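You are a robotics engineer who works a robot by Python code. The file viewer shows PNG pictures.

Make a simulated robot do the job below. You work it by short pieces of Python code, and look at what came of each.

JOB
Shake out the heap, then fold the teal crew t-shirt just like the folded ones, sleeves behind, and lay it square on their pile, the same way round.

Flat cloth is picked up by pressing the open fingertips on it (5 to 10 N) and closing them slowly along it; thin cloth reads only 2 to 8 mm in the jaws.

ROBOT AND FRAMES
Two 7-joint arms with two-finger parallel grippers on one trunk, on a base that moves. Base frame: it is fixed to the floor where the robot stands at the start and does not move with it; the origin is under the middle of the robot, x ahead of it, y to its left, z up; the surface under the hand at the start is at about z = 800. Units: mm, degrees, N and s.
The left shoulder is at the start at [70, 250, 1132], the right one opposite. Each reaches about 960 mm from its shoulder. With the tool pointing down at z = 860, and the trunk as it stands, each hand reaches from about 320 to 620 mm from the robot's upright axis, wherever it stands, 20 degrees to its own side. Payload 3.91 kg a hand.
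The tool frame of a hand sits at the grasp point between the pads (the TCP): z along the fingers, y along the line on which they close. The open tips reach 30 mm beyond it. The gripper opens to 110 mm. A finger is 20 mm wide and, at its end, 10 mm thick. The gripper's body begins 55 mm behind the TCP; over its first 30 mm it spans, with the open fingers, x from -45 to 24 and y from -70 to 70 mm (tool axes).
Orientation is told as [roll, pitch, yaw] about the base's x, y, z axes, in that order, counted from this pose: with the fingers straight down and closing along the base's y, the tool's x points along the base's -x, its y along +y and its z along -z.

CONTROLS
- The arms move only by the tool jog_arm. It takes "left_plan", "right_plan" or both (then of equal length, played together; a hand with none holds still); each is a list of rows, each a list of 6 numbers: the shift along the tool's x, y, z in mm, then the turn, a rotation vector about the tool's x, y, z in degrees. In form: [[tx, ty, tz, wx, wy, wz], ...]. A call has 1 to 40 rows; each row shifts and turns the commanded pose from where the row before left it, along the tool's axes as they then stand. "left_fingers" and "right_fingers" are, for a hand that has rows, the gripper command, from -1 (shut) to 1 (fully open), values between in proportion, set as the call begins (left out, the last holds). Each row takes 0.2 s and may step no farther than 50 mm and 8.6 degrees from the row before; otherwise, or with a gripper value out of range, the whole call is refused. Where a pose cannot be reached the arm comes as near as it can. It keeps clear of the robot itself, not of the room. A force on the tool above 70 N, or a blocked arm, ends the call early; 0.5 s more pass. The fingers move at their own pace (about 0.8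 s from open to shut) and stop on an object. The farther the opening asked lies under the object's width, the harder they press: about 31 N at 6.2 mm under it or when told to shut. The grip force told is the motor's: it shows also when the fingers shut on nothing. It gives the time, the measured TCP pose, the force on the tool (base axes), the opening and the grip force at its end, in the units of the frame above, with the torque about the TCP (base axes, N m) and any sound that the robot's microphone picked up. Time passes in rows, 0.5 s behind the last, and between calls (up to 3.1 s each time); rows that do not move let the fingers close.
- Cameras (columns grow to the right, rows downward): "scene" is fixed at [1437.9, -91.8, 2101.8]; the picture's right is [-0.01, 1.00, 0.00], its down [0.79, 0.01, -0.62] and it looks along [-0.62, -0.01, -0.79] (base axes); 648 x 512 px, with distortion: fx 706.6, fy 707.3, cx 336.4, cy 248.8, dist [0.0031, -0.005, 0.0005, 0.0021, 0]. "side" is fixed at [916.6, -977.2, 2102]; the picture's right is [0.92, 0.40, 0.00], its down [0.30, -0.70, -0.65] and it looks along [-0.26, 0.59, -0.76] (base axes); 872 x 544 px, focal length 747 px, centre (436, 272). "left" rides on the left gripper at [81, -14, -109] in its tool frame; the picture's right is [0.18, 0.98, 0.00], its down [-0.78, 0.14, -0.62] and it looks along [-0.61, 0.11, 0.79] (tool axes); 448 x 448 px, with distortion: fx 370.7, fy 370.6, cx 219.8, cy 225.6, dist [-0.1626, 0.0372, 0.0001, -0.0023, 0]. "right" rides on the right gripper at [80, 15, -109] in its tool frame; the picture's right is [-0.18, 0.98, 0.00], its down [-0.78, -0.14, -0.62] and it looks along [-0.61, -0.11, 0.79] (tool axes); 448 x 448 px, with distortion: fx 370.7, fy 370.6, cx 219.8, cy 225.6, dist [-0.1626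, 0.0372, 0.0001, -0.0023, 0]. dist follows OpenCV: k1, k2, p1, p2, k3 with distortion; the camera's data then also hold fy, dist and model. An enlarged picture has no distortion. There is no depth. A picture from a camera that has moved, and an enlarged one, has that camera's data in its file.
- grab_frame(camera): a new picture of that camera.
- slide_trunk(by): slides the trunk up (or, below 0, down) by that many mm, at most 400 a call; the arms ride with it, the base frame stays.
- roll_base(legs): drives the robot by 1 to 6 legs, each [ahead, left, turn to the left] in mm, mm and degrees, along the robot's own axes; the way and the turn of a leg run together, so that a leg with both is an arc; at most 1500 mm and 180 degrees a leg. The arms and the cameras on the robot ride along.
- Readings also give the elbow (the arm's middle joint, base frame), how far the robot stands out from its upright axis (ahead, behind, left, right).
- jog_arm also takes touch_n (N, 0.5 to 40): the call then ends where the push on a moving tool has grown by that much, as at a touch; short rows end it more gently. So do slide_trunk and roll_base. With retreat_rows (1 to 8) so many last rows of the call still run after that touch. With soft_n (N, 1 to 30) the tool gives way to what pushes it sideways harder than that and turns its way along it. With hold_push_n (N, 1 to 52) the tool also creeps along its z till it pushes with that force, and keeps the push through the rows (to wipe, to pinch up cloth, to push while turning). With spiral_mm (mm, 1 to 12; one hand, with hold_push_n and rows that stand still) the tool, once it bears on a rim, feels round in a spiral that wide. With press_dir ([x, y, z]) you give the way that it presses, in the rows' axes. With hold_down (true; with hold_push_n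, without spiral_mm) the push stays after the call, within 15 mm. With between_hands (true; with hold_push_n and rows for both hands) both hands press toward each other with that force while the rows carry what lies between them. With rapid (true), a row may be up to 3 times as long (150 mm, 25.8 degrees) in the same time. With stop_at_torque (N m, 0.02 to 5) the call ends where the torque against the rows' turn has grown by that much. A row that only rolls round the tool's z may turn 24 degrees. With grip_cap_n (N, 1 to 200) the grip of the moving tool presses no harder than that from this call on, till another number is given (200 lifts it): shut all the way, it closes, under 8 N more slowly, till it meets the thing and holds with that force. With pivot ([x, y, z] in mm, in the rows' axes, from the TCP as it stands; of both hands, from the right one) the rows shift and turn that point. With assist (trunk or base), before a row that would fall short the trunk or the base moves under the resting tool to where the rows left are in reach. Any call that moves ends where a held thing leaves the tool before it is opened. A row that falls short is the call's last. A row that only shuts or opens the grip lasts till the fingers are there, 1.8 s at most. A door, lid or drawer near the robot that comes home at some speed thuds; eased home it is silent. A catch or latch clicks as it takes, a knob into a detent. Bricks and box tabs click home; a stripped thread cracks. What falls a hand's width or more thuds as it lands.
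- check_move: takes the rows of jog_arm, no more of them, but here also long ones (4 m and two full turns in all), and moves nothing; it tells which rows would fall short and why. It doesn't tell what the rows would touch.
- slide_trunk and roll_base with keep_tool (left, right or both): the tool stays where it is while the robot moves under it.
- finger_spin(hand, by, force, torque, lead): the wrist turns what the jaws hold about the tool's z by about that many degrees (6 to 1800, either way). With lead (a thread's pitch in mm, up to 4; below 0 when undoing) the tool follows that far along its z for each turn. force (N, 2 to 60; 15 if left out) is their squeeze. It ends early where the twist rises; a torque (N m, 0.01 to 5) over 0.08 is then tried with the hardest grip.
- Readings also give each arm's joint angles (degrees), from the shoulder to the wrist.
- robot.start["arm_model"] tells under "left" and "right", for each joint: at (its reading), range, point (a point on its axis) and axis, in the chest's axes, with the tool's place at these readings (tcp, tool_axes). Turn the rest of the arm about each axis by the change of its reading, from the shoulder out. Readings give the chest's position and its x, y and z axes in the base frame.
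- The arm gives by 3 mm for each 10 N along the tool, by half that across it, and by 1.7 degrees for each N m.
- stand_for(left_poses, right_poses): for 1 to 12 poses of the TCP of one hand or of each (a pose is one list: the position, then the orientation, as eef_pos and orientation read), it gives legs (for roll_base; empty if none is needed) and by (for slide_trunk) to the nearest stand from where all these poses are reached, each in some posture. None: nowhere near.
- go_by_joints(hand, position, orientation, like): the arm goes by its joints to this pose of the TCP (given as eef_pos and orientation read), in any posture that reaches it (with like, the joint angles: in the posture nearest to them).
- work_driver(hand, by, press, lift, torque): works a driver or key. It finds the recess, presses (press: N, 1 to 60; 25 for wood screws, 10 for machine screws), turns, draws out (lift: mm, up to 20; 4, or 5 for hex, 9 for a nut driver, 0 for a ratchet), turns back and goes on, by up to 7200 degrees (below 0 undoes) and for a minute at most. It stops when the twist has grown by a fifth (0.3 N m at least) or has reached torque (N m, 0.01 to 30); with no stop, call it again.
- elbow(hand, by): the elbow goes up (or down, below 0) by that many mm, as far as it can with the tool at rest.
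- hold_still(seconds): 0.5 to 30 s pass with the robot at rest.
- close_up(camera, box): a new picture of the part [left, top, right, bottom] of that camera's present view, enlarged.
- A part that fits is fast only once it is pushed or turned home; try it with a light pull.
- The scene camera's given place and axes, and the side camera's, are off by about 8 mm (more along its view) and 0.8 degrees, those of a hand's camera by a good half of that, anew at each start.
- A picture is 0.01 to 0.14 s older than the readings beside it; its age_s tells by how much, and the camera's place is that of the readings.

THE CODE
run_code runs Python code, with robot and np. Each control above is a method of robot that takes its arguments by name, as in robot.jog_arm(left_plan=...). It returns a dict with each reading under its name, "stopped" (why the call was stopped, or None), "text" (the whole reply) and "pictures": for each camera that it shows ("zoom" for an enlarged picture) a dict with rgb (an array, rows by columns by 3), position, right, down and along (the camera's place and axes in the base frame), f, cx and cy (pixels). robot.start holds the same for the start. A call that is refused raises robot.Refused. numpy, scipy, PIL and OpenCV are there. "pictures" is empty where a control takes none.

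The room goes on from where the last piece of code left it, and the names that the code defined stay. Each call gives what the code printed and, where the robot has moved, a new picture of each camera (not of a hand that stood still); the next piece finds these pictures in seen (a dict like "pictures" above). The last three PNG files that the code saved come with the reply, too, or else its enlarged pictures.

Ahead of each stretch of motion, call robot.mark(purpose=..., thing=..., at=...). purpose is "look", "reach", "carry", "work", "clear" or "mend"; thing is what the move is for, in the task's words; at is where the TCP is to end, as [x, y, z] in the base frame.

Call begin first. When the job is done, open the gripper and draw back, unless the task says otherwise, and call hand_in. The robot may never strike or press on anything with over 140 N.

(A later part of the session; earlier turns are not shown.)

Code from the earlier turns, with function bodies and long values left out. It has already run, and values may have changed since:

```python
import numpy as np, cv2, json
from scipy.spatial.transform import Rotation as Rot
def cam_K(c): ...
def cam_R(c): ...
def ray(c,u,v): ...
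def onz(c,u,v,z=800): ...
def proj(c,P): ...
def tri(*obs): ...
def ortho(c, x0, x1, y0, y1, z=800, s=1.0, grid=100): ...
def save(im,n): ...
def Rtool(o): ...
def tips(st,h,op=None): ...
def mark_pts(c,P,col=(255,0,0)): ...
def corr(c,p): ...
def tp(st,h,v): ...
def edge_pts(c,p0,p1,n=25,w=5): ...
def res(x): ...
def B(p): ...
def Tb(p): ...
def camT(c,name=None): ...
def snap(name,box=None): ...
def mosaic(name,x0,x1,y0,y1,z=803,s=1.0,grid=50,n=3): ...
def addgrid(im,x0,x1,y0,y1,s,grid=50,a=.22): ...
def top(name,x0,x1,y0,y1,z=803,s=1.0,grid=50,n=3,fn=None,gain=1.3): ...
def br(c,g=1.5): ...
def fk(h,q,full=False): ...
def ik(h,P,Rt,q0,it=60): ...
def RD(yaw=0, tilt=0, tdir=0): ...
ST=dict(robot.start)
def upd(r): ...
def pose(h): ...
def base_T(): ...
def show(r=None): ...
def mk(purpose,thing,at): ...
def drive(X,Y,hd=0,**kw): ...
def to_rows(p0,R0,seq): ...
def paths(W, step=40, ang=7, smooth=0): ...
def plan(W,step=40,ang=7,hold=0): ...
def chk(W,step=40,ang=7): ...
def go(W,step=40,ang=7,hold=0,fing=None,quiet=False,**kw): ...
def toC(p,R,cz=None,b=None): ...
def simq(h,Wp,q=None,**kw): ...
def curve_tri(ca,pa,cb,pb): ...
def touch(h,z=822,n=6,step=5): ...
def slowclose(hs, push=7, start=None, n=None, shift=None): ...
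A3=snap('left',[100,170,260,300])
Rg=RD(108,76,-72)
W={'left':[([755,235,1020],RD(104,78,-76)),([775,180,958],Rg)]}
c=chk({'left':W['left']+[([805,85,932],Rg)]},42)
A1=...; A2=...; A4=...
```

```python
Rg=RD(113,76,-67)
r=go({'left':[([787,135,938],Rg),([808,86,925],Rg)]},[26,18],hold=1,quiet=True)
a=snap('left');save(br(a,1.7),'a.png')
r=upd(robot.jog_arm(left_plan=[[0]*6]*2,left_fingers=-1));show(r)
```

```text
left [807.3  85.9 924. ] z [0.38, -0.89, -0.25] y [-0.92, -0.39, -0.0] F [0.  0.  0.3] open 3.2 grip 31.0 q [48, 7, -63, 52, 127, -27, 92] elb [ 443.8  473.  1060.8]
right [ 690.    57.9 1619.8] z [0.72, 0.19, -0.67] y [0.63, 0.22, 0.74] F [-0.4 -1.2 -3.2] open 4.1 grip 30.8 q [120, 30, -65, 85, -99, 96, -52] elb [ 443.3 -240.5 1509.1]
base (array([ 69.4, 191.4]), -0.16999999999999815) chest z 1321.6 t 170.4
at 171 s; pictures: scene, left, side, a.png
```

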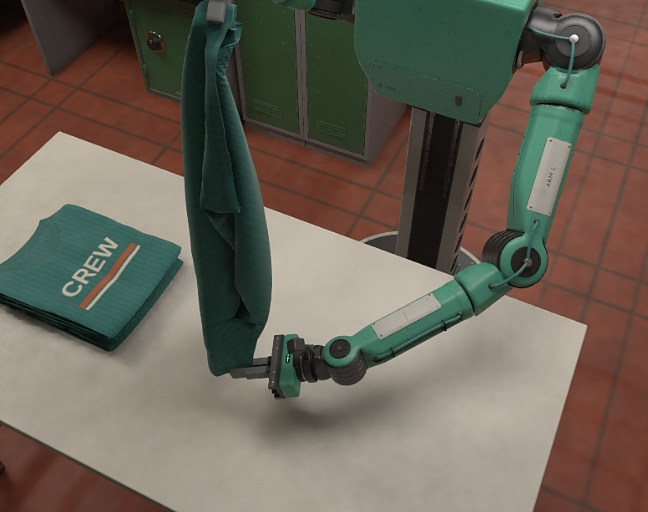

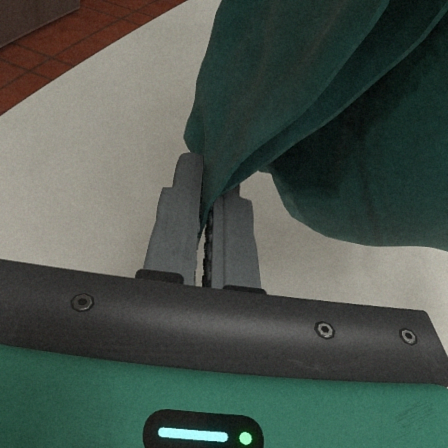

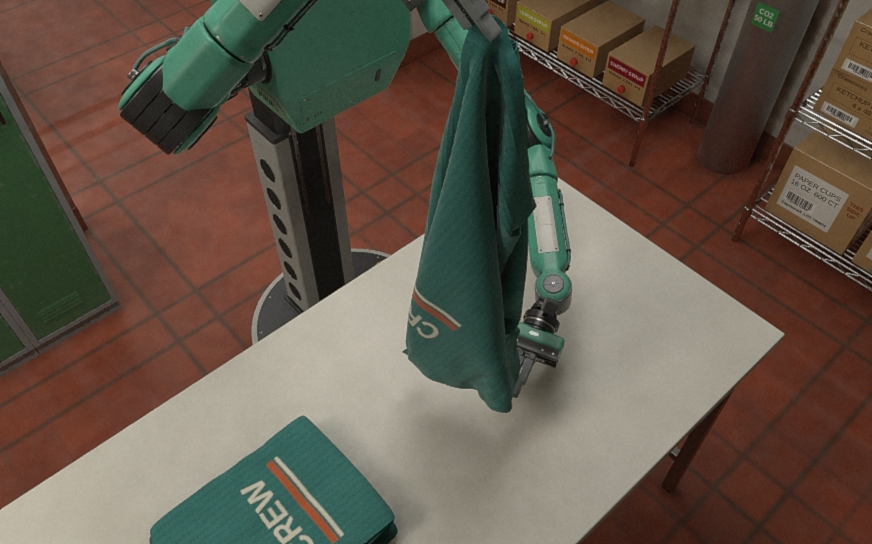

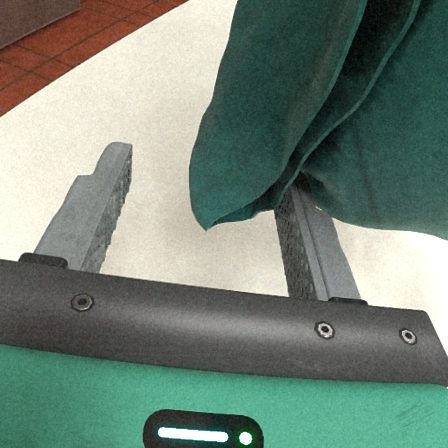

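```python
W={'left':[([790,280,1020],RD(105,76,-75)),([765,460,1240],RD(98,68,-80)),([740,560,1520],RD(92,60,-75))],
   'right':[([690,10,1600],RD(-50,48,20)),([700,-60,1560],RD(-30,48,30)),([705,-120,1520],RD(-15,48,40))]}
for h in W: simq(h,W[h])
c=chk(W,40)
if 'every row' in c['text']:
    mk('work','teal t-shirt: spread and shake out',[740,560,1520])
    r=go(W,40,hold=3)
```

```text
left [101.   49.2 -57.   59.5 126.9 -93.9 120.7]
right [ 102.9   53.2  -57.1   87.8  -81.5   85.3 -124.7]
rows 22
every row is in reach
left [ 739.2  560.9 1519.5] z [0.22, -0.84, -0.5] y [-0.97, -0.15, -0.19] F [ 0.2 -0.7 -0.6] open 3.2 grip 31.3 q [101, 50, -57, 62, 128, -94, 122] elb [ 402.5  739.1 1384.1]
right [ 704.3 -118.6 1520.8] z [0.57, 0.48, -0.67] y [0.05, 0.79, 0.61] F [-0.7 -0.6 -3.4] open 4.1 grip 31.1 q [103, 54, -56, 89, -81, 86, -124] elb [ 381.8 -370.1 1390. ]
base (array([ 69.4, 191.4]), -0.16999999999999815) chest z 1321.0 t 176.7
at 177 s; pictures: scene, right, left, side
```

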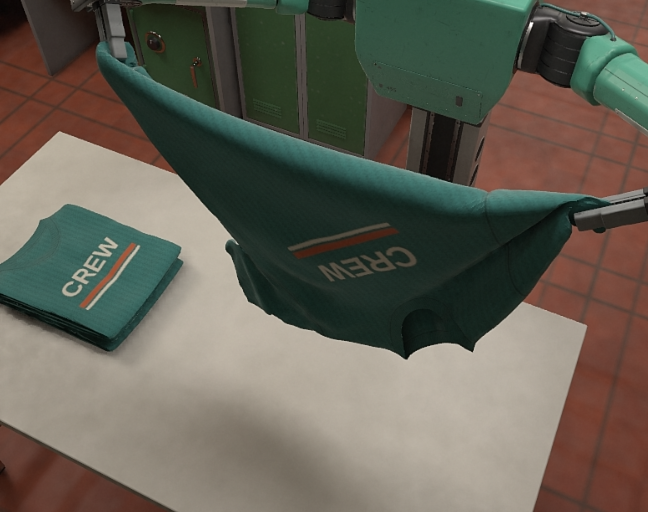

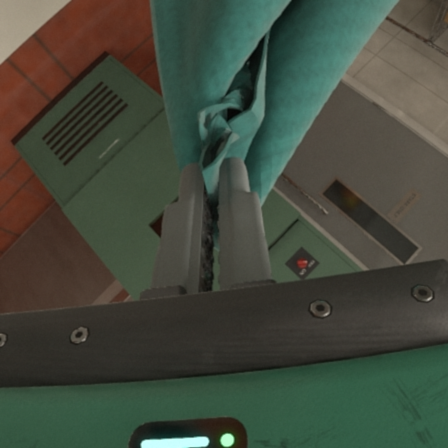

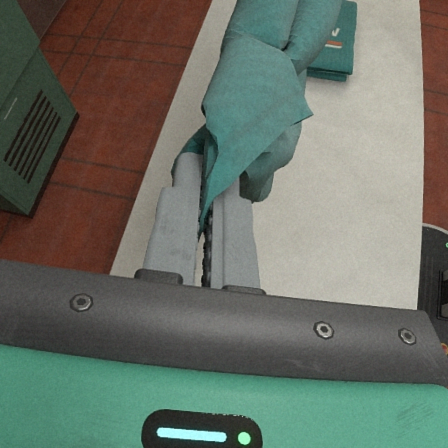

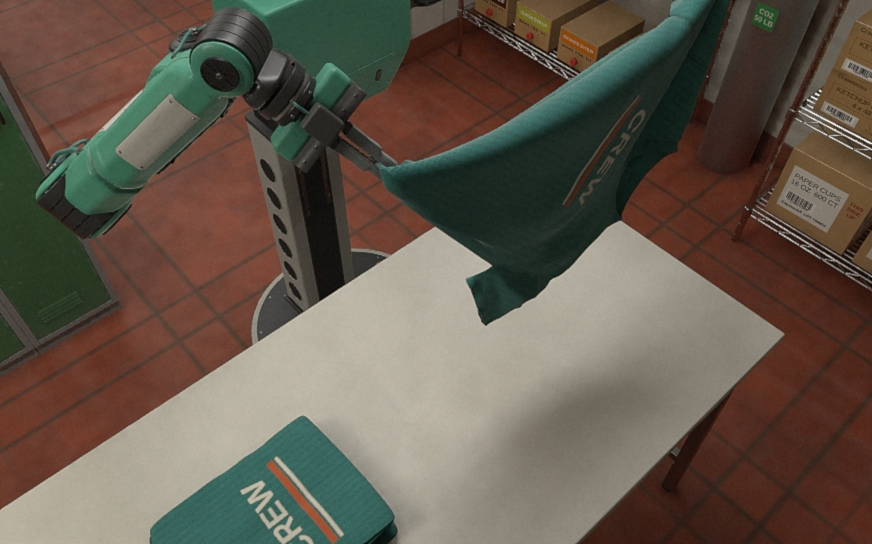

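```python
A1=snap('scene',[210,190,440,372]);A2=snap('scene',[380,170,610,370]);A3=snap('side',[440,0,760,340])
save(br(A1,2.4),'a.png');save(br(A2,2.4),'b.png');save(br(A3,2.3),'c.png')
```

```text
at 178 s; pictures: a.png, b.png, c.png
```

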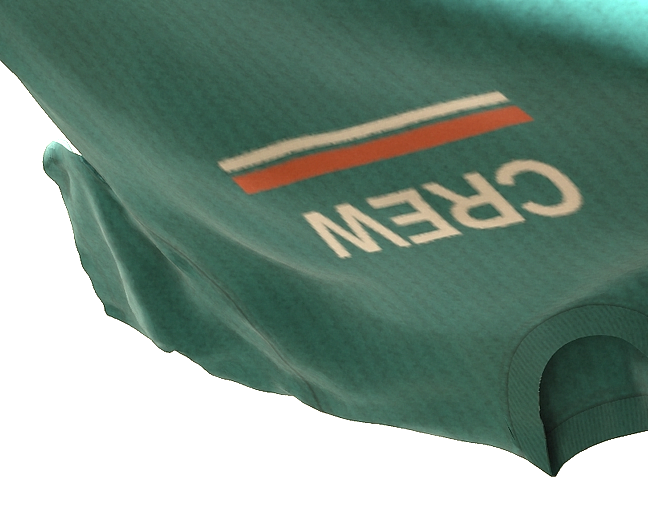

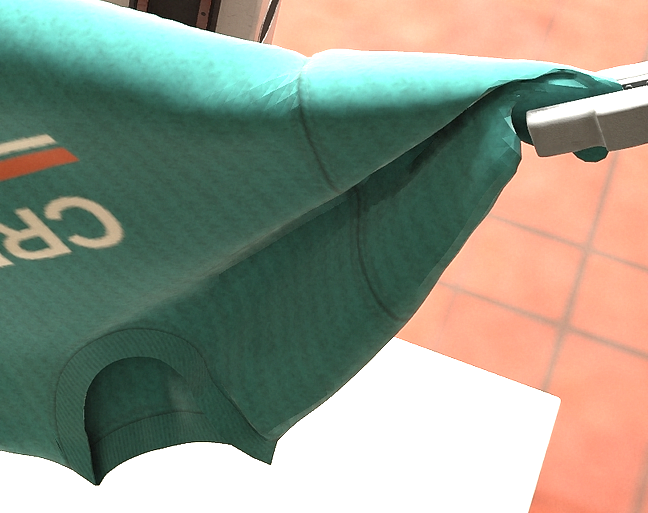

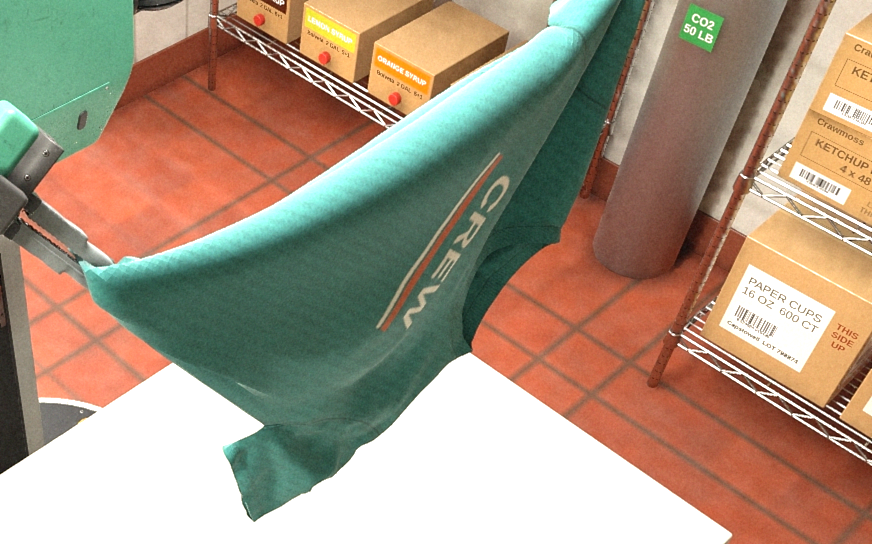

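```python
K={'Wneck':tri((A1,553,476),(A3,470,352)),'Cneck':tri((A2,272,463),(A3,560,242)),'Wcuff_top':tri((A1,108,313),(A3,253,520)),'Wcuff_low':tri((A1,48,148),(A3,225,450)),
'Wsh':tri((A1,318,408),(A3,358,447)),'Warmpit':tri((A1,82,155),(A3,265,425)),'Csh':tri((A2,405,322),(A3,605,110)),'Carm':tri((A2,305,110),(A3,583,50)),
'stripeW':tri((A1,240,190),(A3,386,331)),'stripeC':tri((A1,532,117),(A3,502,158))}
for k,v in K.items(): print(k,v)
import itertools
d=lambda a,b:round(float(np.linalg.norm(K[a][0]-K[b][0])))
print('neck',d('Wneck','Cneck'),'sh',d('Wneck','Wsh'),d('Cneck','Csh'),'shsh',d('Wsh','Csh'),'sleeve',d('Wsh','Wcuff_top'),'cuff',d('Wcuff_top','Wcuff_low'),'armhole',d('Wsh','Warmpit'),'under',d('Warmpit','Wcuff_low'),'stripe',d('stripeW','stripeC'))
p,R=pose('right');print('side',np.linalg.norm(p+R[:,2]*25-K['Warmpit'][0]))
```

```text
Wneck (array([ 765.6,  377. , 1114.1]), [0.0, 0.0])
Cneck (array([ 780.8,  475.5, 1232.5]), [1.1, 1.1])
Wcuff_top (array([ 737.4,   64.8, 1045.4]), [0.7, 0.7])
Wcuff_low (array([ 724. ,   29.9, 1180.4]), [2.1, 2.1])
Wsh (array([ 747.5,  220. , 1053.2]), [0.7, 0.7])
Warmpit (array([ 740.6,   65.3, 1208.1]), [0.2, 0.2])
Csh (array([ 765.1,  515.6, 1373.8]), [0.8, 0.8])
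Carm (array([ 756.5,  440.6, 1476.4]), [4.7, 4.7])
stripeW (array([ 774.6,  188.7, 1281.3]), [0.0, 0.0])
stripeC (array([ 763.4,  338.6, 1403.7]), [0.6, 0.6])
neck 155 sh 169 148 shsh 436 sleeve 156 cuff 140 armhole 219 under 48 stripe 194
side 342.99553349380693
at 178 s; pictures: none, as the robot has not moved
```

```python
W={'left':[([800,610,1280],RD(92,55,-70)),([620,605,1070],RD(92,48,-80)),([440,600,866],RD(92,40,-85))],
   'right':[([790,-60,1280],RD(-12,42,40)),([620,-62,1070],RD(-8,32,55)),([450,-65,866],RD(-5,25,70))]}
for h in W: simq(h,W[h])
c=chk(W,35)
```

```text
left [ 32.5  82.5 -78.5 103.6 126.4 -39.1  77.1]
right [  42.6   68.7  -87.3  121.8 -122.9   41.  -117.3]
rows 24
every row is in reach
at 178 s; pictures: scene, side
```

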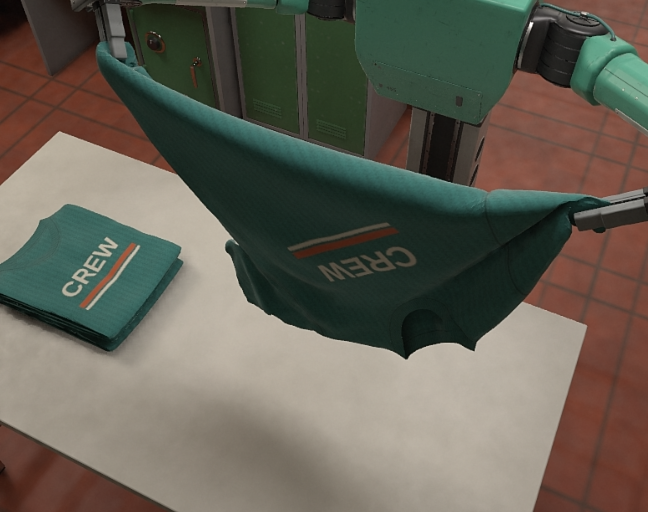

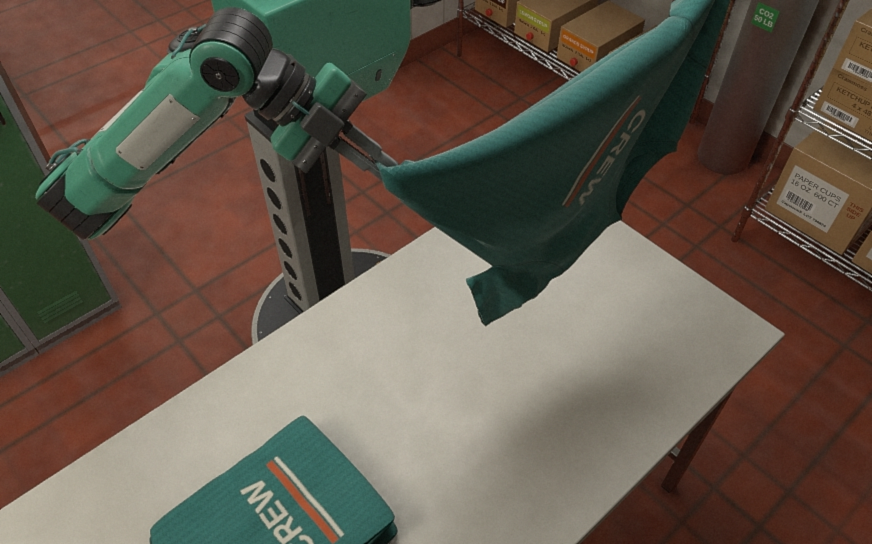

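```python
W={'left':[([845,605,1300],RD(92,55,-60)),([745,605,1215],RD(92,52,-70)),([425,600,866],RD(92,40,-85))],
   'right':[([845,-62,1300],RD(-12,45,35)),([745,-62,1215],RD(-10,40,45)),([440,-65,866],RD(-5,25,70))]}
c=chk(W,35)
if 'every row' in c['text']:
    mk('work','teal t-shirt: lay it open on the table',[425,600,866])
    r=go(W,[42,35,35],hold=1)
    top('scene',300,1060,-220,680,808,1.1,fn='a.png',gain=1.6);top('side',300,1060,-220,680,808,1.1,fn='b.png',gain=1.6)
```

```text
rows 26
every row is in reach
left [426.4 600.5 864.7] z [0.06, -0.64, -0.77] y [-1.0, -0.05, -0.04] F [0.5 0.1 0.1] open 3.2 grip 31.2 q [30, 84, -78, 106, 127, -37, 75] elb [ 176.4  838.8 1272.1]
right [443.1 -67.  865.2] z [0.15, 0.39, -0.91] y [0.06, 0.91, 0.41] F [-0.3 -0.9 -2. ] open 4.4 grip 30.9 q [42, 70, -88, 123, -125, 40, -116] elb [ 244.  -427.  1205.9]
base (array([ 69.4, 191.4]), -0.16999999999999815) chest z 1321.5 t 183.5
at 184 s; pictures: scene, right, left, side, a.png, b.png
```

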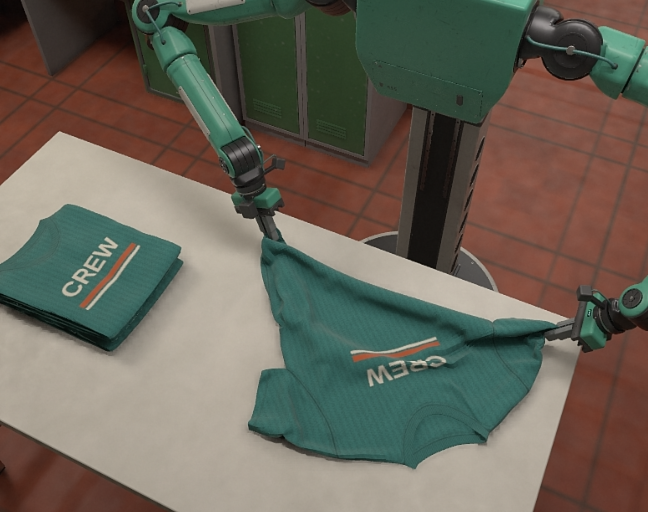

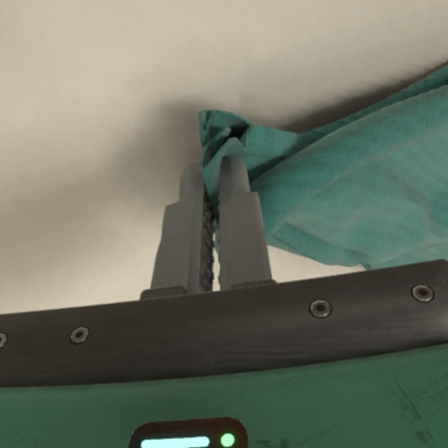

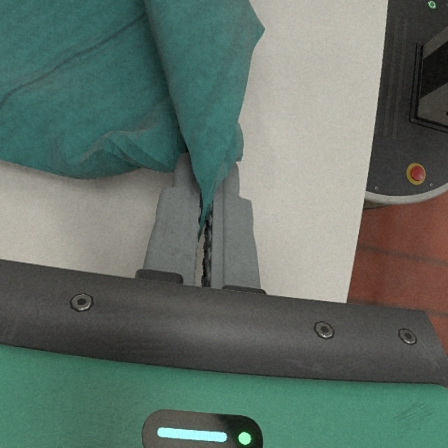

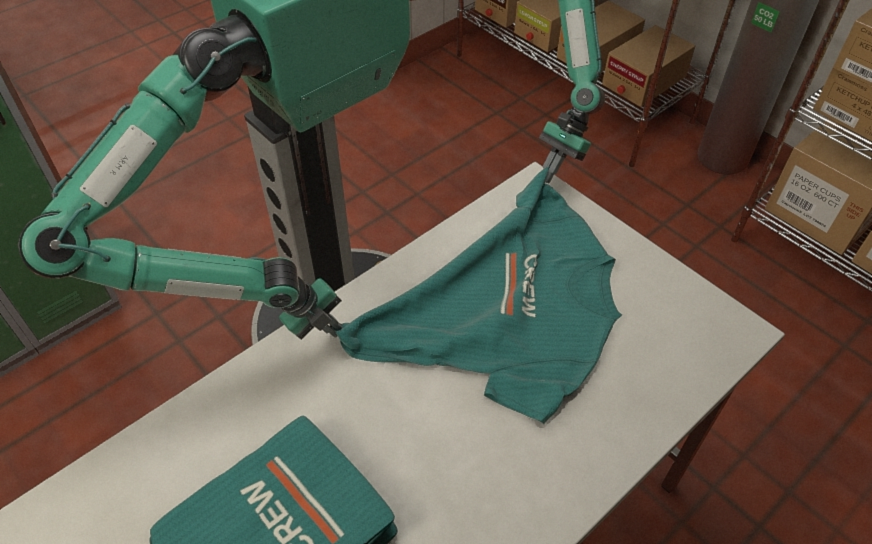

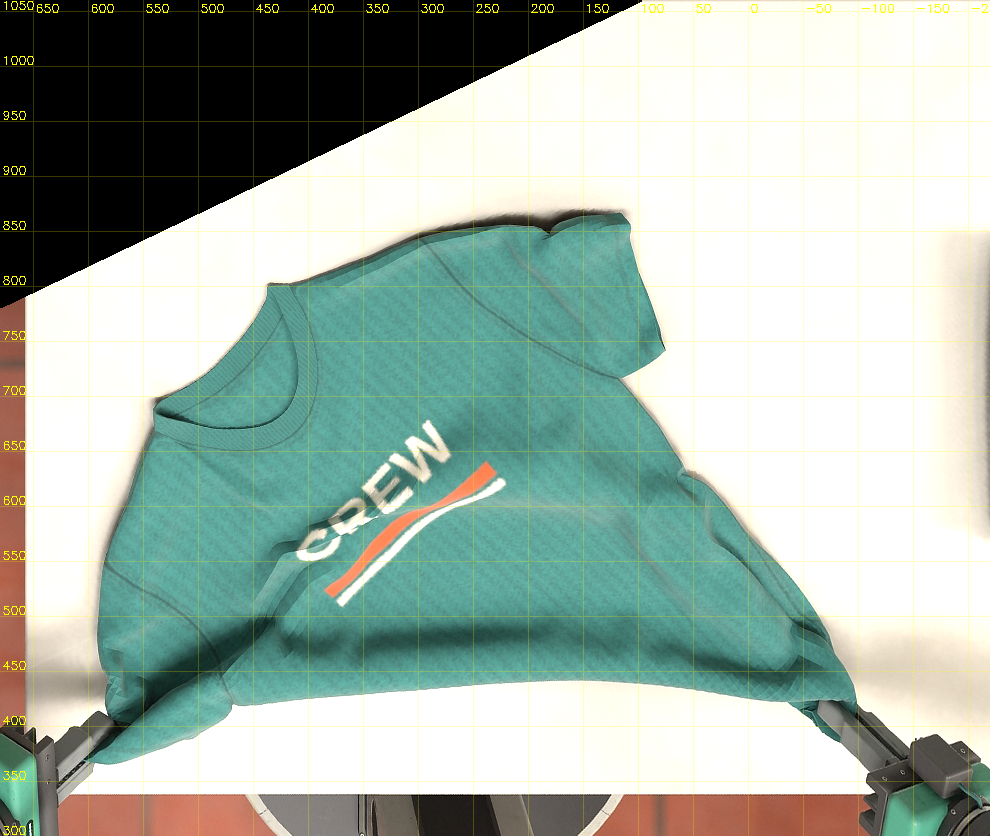

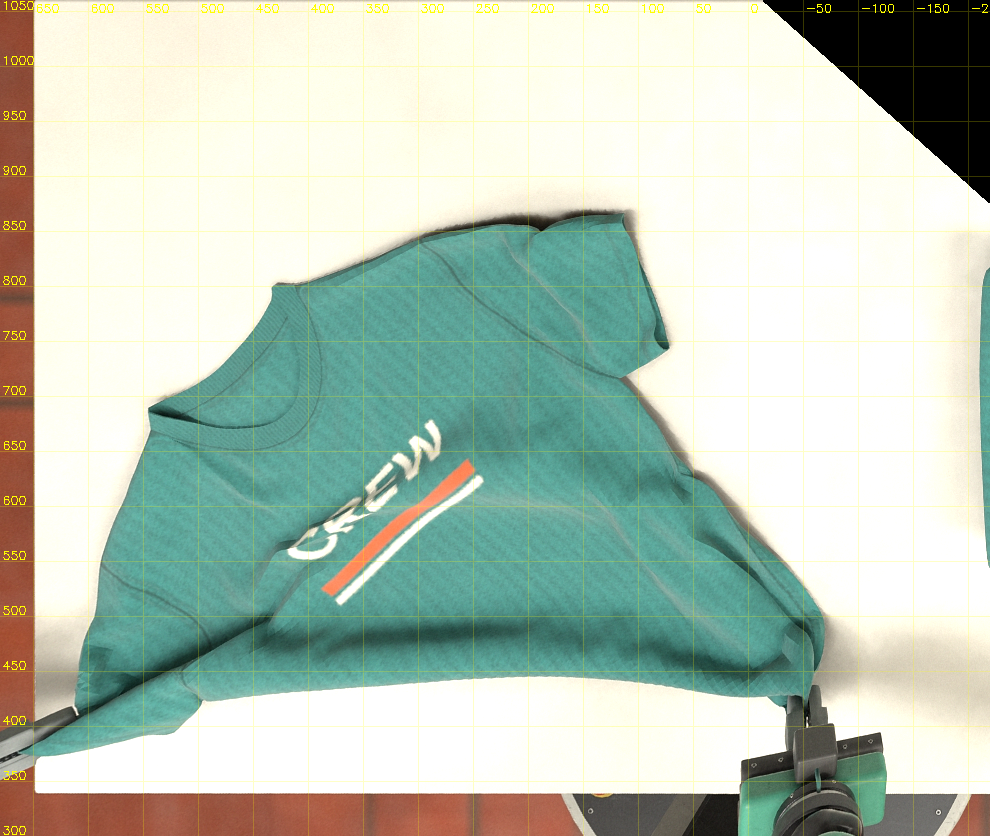

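```python
A1=snap('scene',[225,220,345,340]);A2=snap('side',[315,295,435,380]);A3=snap('right',[170,80,400,290])
save(br(A1,2.1),'a.png');save(br(A2,2.1),'b.png');save(br(A3,1.6),'c.png')
```

```text
at 184 s; pictures: a.png, b.png, c.png
```

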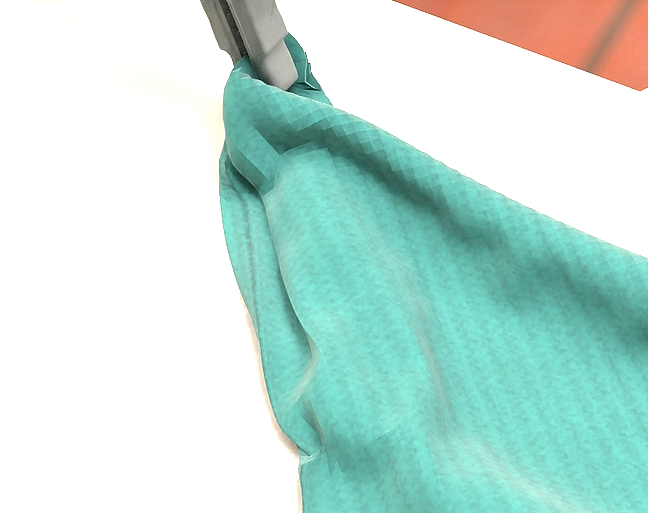

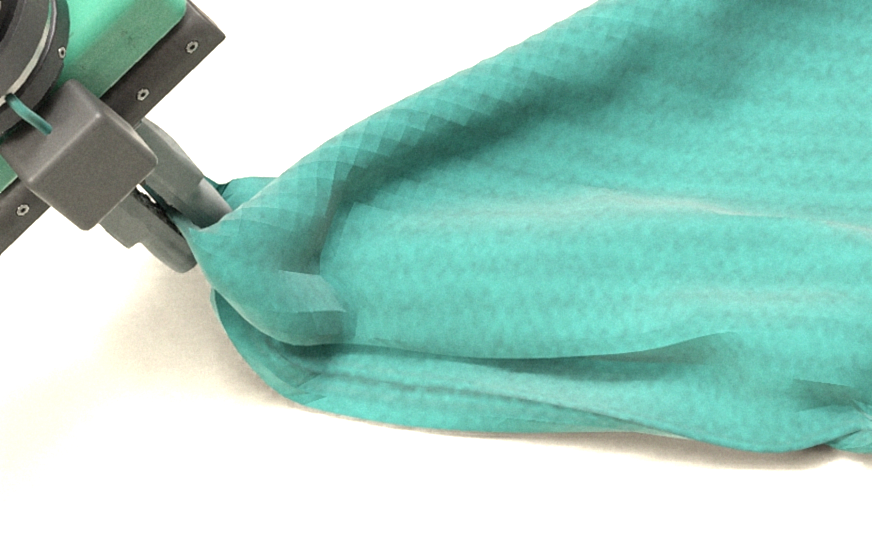

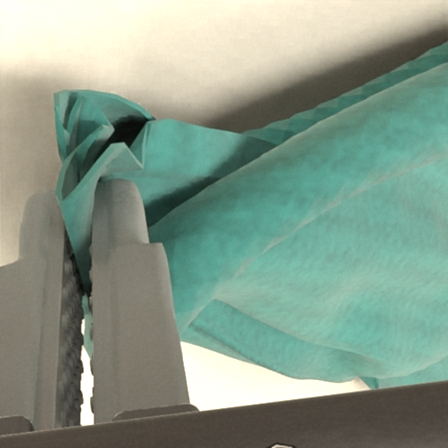

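```python
r=go({'right':[([398,-32,850],RD(-5,20,70))]},18,quiet=True)
mk('clear','teal t-shirt',[410,-70,960])
r=upd(robot.jog_arm(left_plan=[[0]*6],right_plan=[[0]*6],left_fingers=-0.1,right_fingers=-0.1))
pl,Rl=pose('left');pr,Rr=pose('right')
W={'left':[(pl-Rl[:,2]*45+[0,0,15],Rl),([560,480,1040],RD(90,15,-70)),([700,300,1080],RD(90,8,-30))],
   'right':[(pr-Rr[:,2]*45+[0,0,10],Rr),([400,-70,980],RD(-25,8,50)),([410,-110,1040],RD(-45,0,50))]}
for h in W: simq(h,W[h])
c=chk(W,40)
if 'every row' in c['text']:
    r=go(W,[25,42,42])
    A1=snap('scene',[225,200,345,320]);A2=snap('side',[305,285,425,370])
    save(br(A1,2.1),'a.png');save(br(A2,2.1),'b.png')
```

```text
left [ 70.7  29.5 -71.2  93.8  69.7 -92.9 149.9]
right [  55.6   74.7  -73.2  141.6 -108.1   86.6  -69.1]
rows 14
every row is in reach
left [ 700.8  299.5 1079. ] z [0.12, -0.07, -0.99] y [-0.99, 0.0, -0.12] F [0.5 0.3 0.2] open 49.0 grip 0.0 q [72, 30, -73, 95, 71, -92, 151] elb [ 482.4  626.1 1218.9]
right [ 409.5 -110.2 1039.9] z [0.0, -0.0, -1.0] y [0.71, 0.71, 0.0] F [-0.4 -0.5 -0.7] open 49.9 grip 0.1 q [56, 76, -73, 143, -108, 86, -68] elb [ 240.5 -440.7 1259. ]
base (array([ 69.4, 191.4]), -0.16999999999999815) chest z 1320.9 t 191.7
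at 192 s; pictures: scene, right, left, side, a.png, b.png
```

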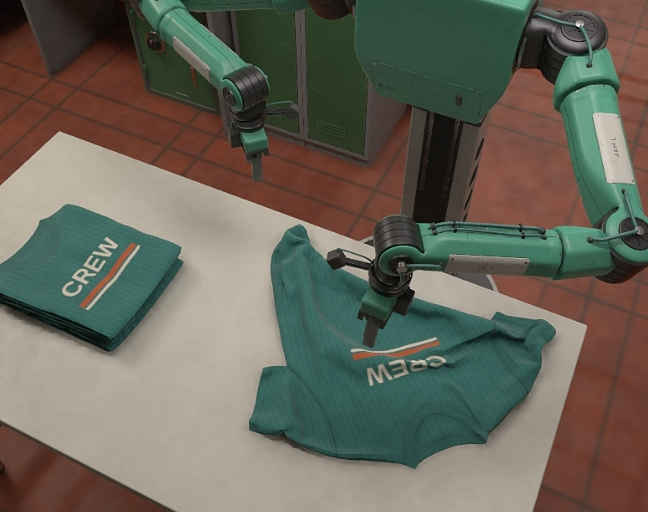

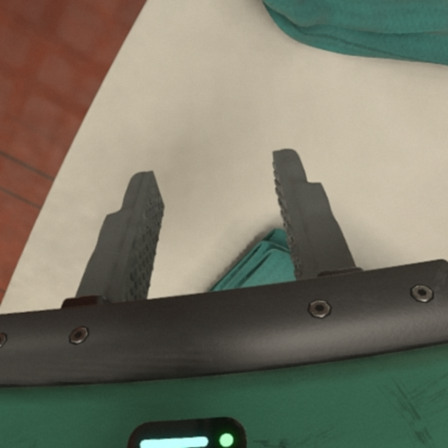

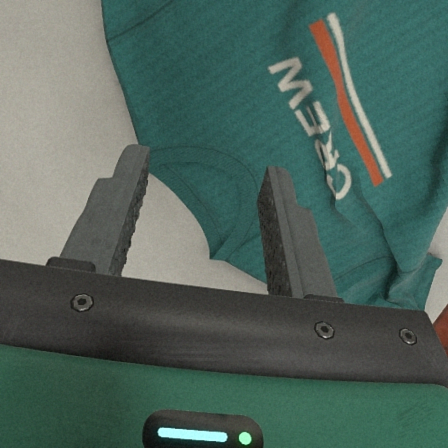

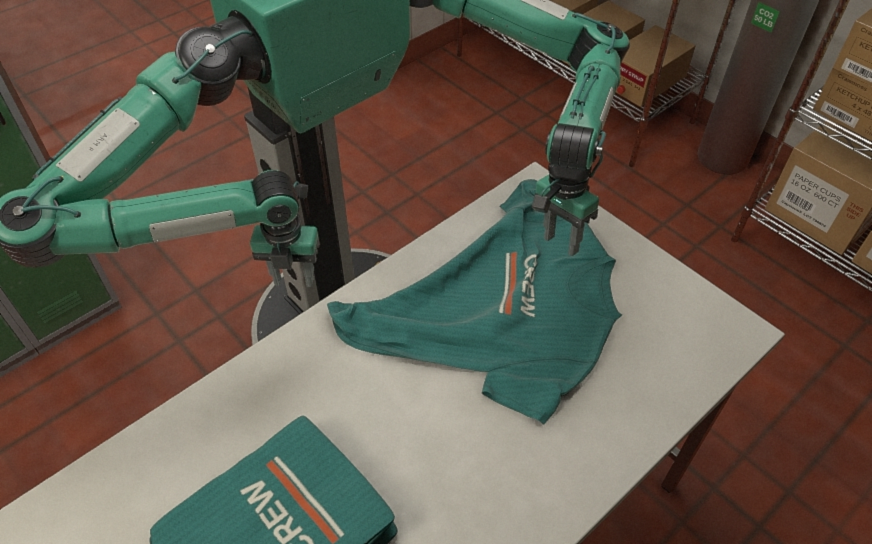

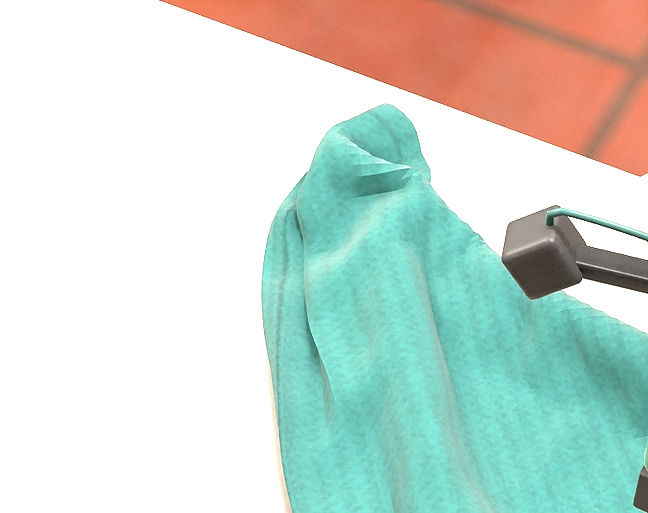

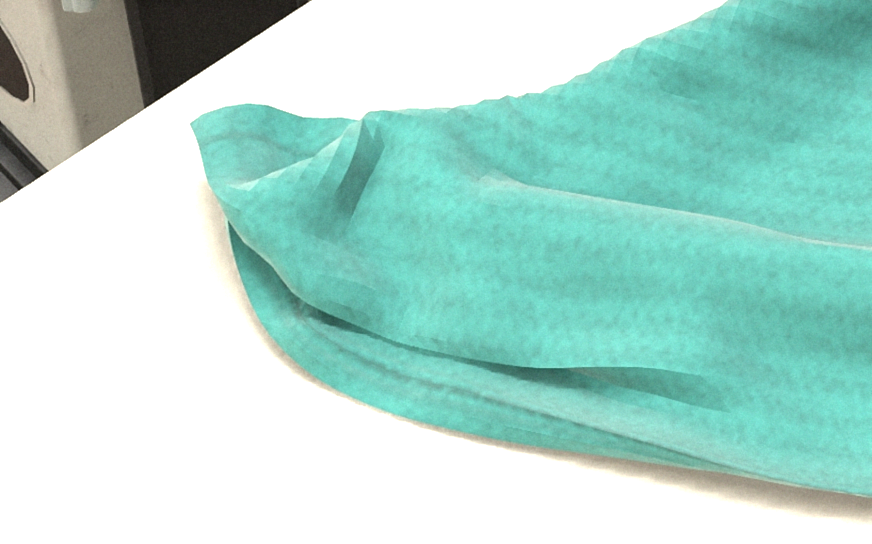

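```python
top('scene',440,920,200,680,804,2,fn='a.png',gain=1.6,n=2);top('side',440,920,200,680,804,2,fn='b.png',gain=1.6,n=2)
def simseq(h,Wp,q,cz,b,p0=None,verbose=True):
    prev=p0 or Wp[0];bad=0
    for p,R in Wp:
        p=np.array(p,float);pp=np.array(prev[0],float);rv=Rot.from_matrix(prev[1].T@R).as_rotvec()
        m=max(1,int(max(np.linalg.norm(p-pp)/40,np.degrees(np.linalg.norm(rv))/8)));worst=0
        for k in range(1,m+1):
            q,e=ik(h,*toC(pp+(p-pp)*k/m,prev[1]@Rot.from_rotvec(rv*k/m).as_matrix(),cz,b),q);worst=max(worst,e)
        if verbose: print('  ',h,p,np.round(q).astype(int).tolist(),'' if worst<3 else 'SHORT %d'%worst)
        prev=(p,R)
    return q
b1=(150,260,0);cz=1320
ql=simseq('left',[(pose('left')[0]+[80,70,0],pose('left')[1]),([545,575,950],RD(-17)),([545,575,830],RD(-17,7,253)),([620,520,1150],RD(-50,10,-50)),([720,470,1520],RD(-90,48,-30))],ST['left_joint angles'],cz,b1)
qr=simseq('right',[(pose('right')[0]+[80,70,0],pose('right')[1]),([830,294,950],RD(-73)),([830,294,830],RD(-73,7,197)),([790,180,1150],RD(-80,10,40)),([720,50,1520],RD(-90,48,30))],ST['right_joint angles'],cz,b1)
b2=(100,120,0)
ql=simseq('left',[([670,330,1520],RD(-90,48,-30)),([820,130,1500],RD(-135,52,-30)),([880,-120,1470],RD(-180,55,-35)),([885,100,1220],RD(-180,35,-30)),([885,330,980],RD(-185,15,-20)),([885,350,850],RD(-190,10,-30))],ql,cz,b2)
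qr=simseq('right',[([670,-90,1520],RD(-90,48,30)),([520,-170,1500],RD(-135,52,50)),([460,-120,1470],RD(-180,50,75)),([460,100,1220],RD(-180,20,80)),([460,330,980],RD(-175,0,80)),([460,350,850],RD(-170,0,-30))],qr,cz,b2)
```

```text
left [ 780.8  369.5 1079. ] [72, 30, -73, 93, 71, -92, 150] 
   left [545. 575. 950.] [60, 69, -90, 127, 65, -75, 44] 
   left [545. 575. 830.] [51, 64, -94, 113, 62, -58, 38] 
   left [ 620.  520. 1150.] [82, 64, -77, 127, 88, -87, 12] 
   left [ 720.  470. 1520.] [107, 49, -59, 105, 90, -87, -30] 
   right [ 489.5  -40.2 1039.9] [56, 75, -73, 142, -108, 87, -69] 
   right [830. 294. 950.] [66, 2, -76, 57, -117, 87, -55] 
   right [830. 294. 830.] [61, -10, -78, 26, -116, 79, -70] 
   right [ 790.  180. 1150.] [73, 25, -64, 92, -109, 99, -40] 
   right [ 720.   50. 1520.] [94, 41, -38, 105, -100, 101, -32] 
   left [ 670.  330. 1520.] [107, 49, -59, 105, 90, -87, -30] 
   left [ 820.  130. 1500.] [107, 20, -70, 78, 74, -73, -74] 
   left [ 880. -120. 1470.] [109, -18, -74, 30, 75, -58, -127] 
   left [ 885.  100. 1220.] [91, 13, -84, 68, 74, -65, -123] 
   left [885. 330. 980.] [77, 27, -91, 60, 79, -64, -150] 
   left [885. 350. 850.] [67, 17, -90, 37, 84, -59, -170] 
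   right [ 670.  -90. 1520.] [94, 41, -38, 105, -100, 101, -32] 
   right [ 520. -170. 1500.] [79, 61, -16, 120, -70, 97, 21] 
   right [ 460. -120. 1470.] [80, 64, -22, 125, -51, 88, 75] 
   right [ 460.  100. 1220.] [81, 28, -66, 135, -90, 92, 104] 
   right [460. 330. 980.] [69, -11, -96, 92, -110, 89, 99] 
   right [460. 350. 850.] [60, -15, -105, 77, -117, 78, 89]
at 192 s; pictures: a.png, b.png
```

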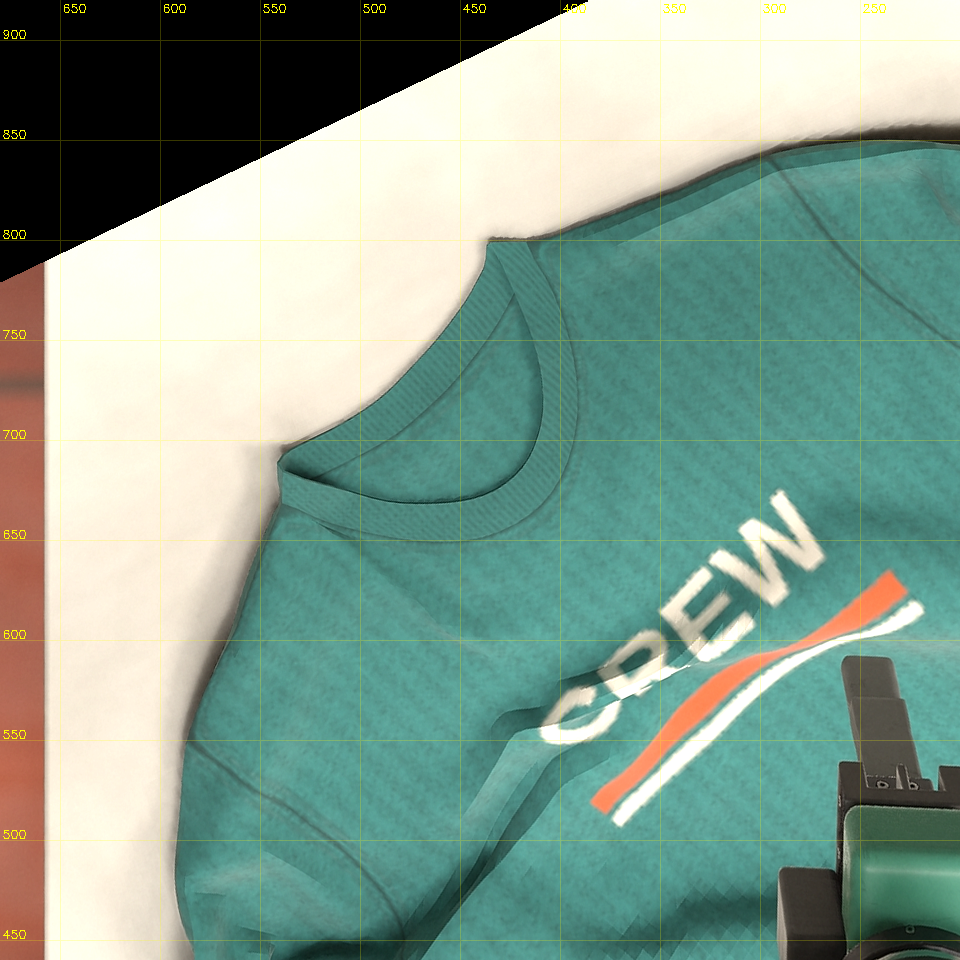

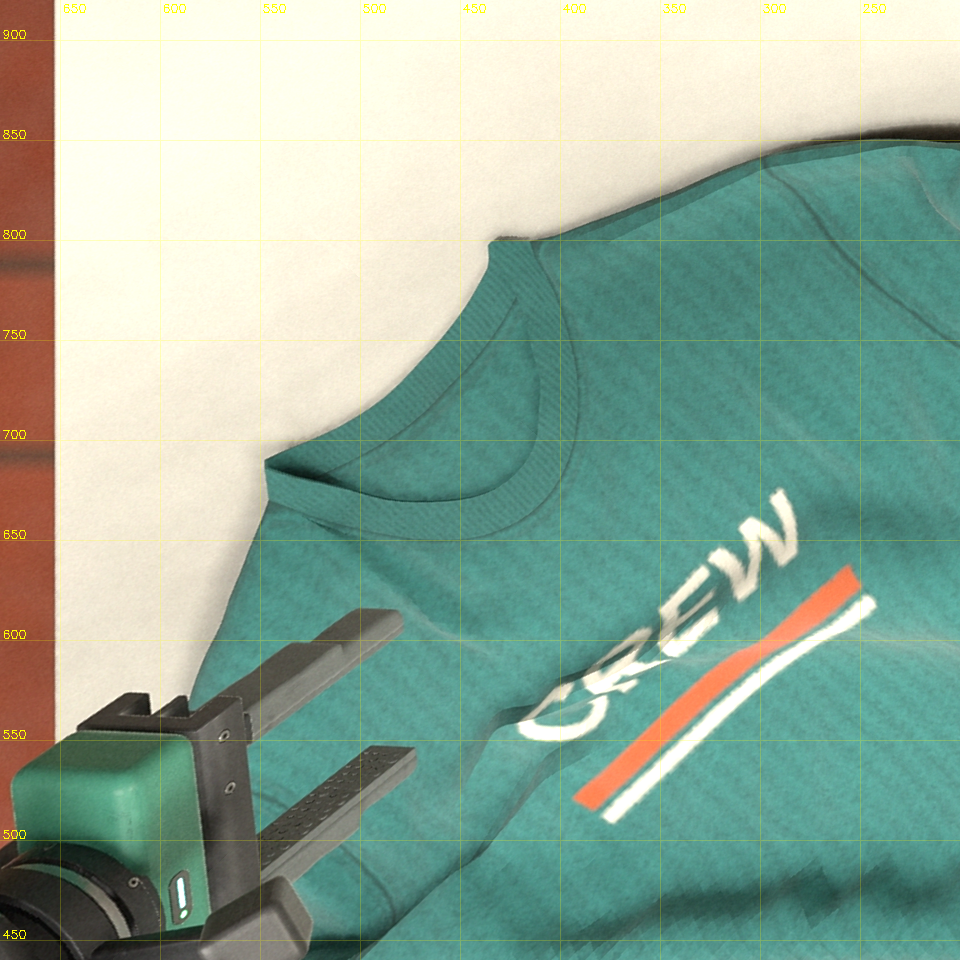

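```python
mk('reach','teal t-shirt shoulders',[542,575,833])
r=drive(150,260,0)
RL=RD(-14,7,256);RR=RD(-76,7,194)
W={'left':[([620,540,1010],RD(25,4,256)),([543,578,885],RL)],'right':[([720,170,1000],RD(-65,4,194)),([835,285,885],RR)]}
c=chk({'left':W['left']+[([542,575,826],RL)],'right':W['right']+[([833,285,826],RR)]},42,8.3)
if 'every row' in c['text']:
    r=go(W,42,8.3,fing={'left':52,'right':52},hold=1)
```

```text
rows 15
every row is in reach
left [543.7 578.5 884.7] z [-0.03, -0.12, -0.99] y [0.24, 0.96, -0.12] F [ 0.1  0.4 -0.3] open 52.0 grip 0.0 q [51, 69, -88, 121, 64, -64, 41] elb [ 347.6  877.9 1220.9]
right [834.8 285.5 885.6] z [-0.12, -0.03, -0.99] y [0.96, 0.24, -0.13] F [-0.  -0.1 -0.1] open 52.9 grip 0.1 q [64, -3, -78, 42, -113, 86, -60] elb [ 582.9   48.4 1152.9]
base (array([153. , 262.1]), -0.370000000000001) chest z 1320.9 t 197.3
at 197 s; pictures: scene, right, left, side
```

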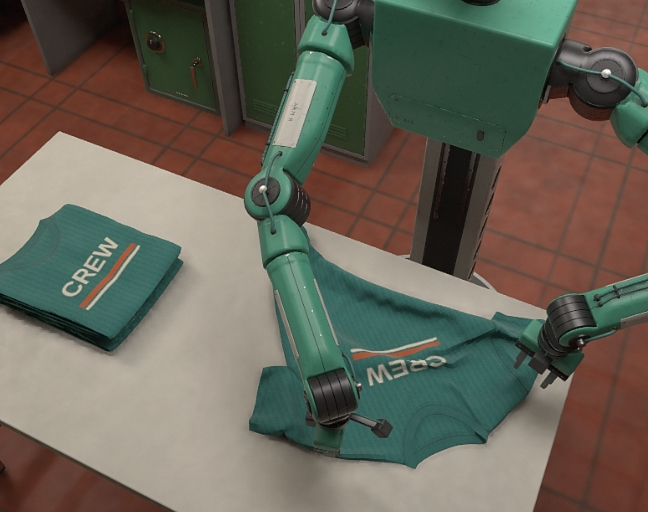

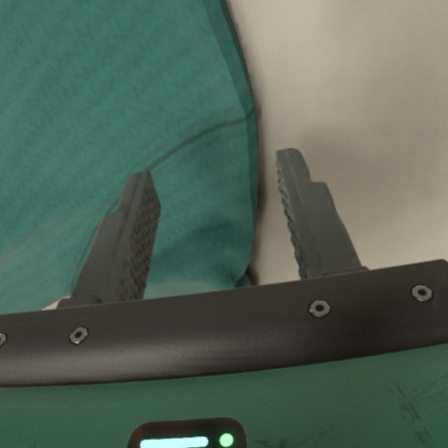

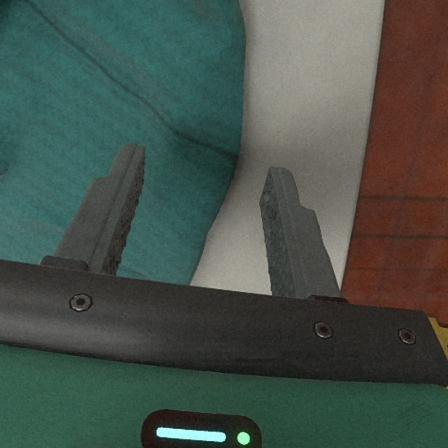

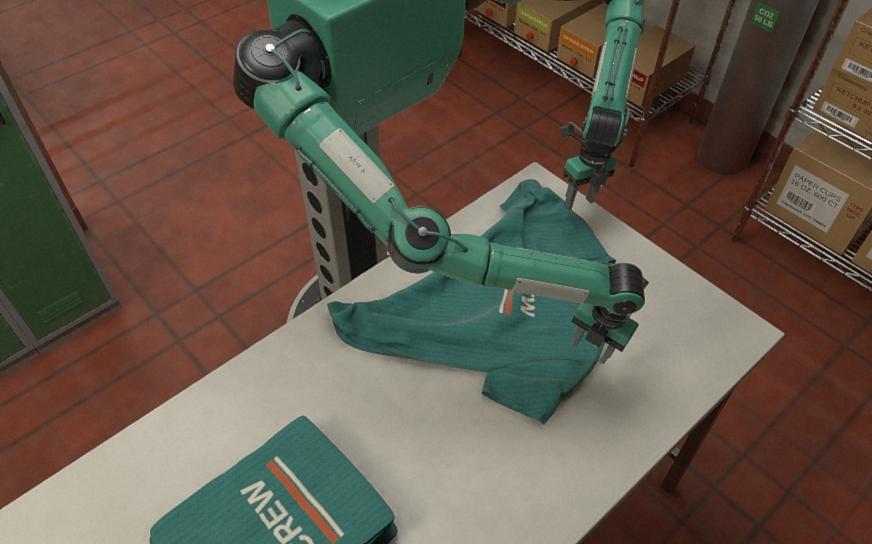

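```python
a=camT(seen['left']);b=camT(seen['right'])
eL=onz(a,238,156,806);eR=onz(b,255,114,808);print(eL,eR)
nL=np.array([np.cos(np.radians(256)),np.sin(np.radians(256)),0]);nR=np.array([np.cos(np.radians(194)),np.sin(np.radians(194)),0])
tL=eL+14*nL+5*np.array([-.97,.24,0]);tR=eR+14*nR+5*np.array([.24,-.97,0]);print(tL,tR)
r=go({'left':[(np.r_[tL[:2],842],RL)],'right':[(np.r_[tR[:2],842],RR)]},22,quiet=True)
r=upd(robot.jog_arm(left_plan=[[0]*6]*5,right_plan=[[0]*6]*5,hold_push_n=7));show(r)
```

```text
[559.  579.4 806. ] [842.9 295.3 808. ]
[550.7 567.  806. ] [830.5 287.  808. ]
left [549.9 564.9 833. ] z [-0.03, -0.12, -0.99] y [0.24, 0.96, -0.12] F [-0.2 -0.5  7.2] open 51.8 grip 0.1 q [47, 64, -89, 114, 60, -60, 42] elb [ 366.8  860.4 1189. ]
right [830.4 286.7 836.4] z [-0.11, -0.03, -0.99] y [0.96, 0.24, -0.11] F [-1.2 -1.4  7.9] open 52.7 grip 0.0 q [62, -6, -80, 35, -114, 80, -63] elb [ 572.2   69.8 1137. ]
base (array([153. , 262.1]), -0.370000000000001) chest z 1321.0 t 199.7
at 200 s; pictures: scene, right, left, side
```

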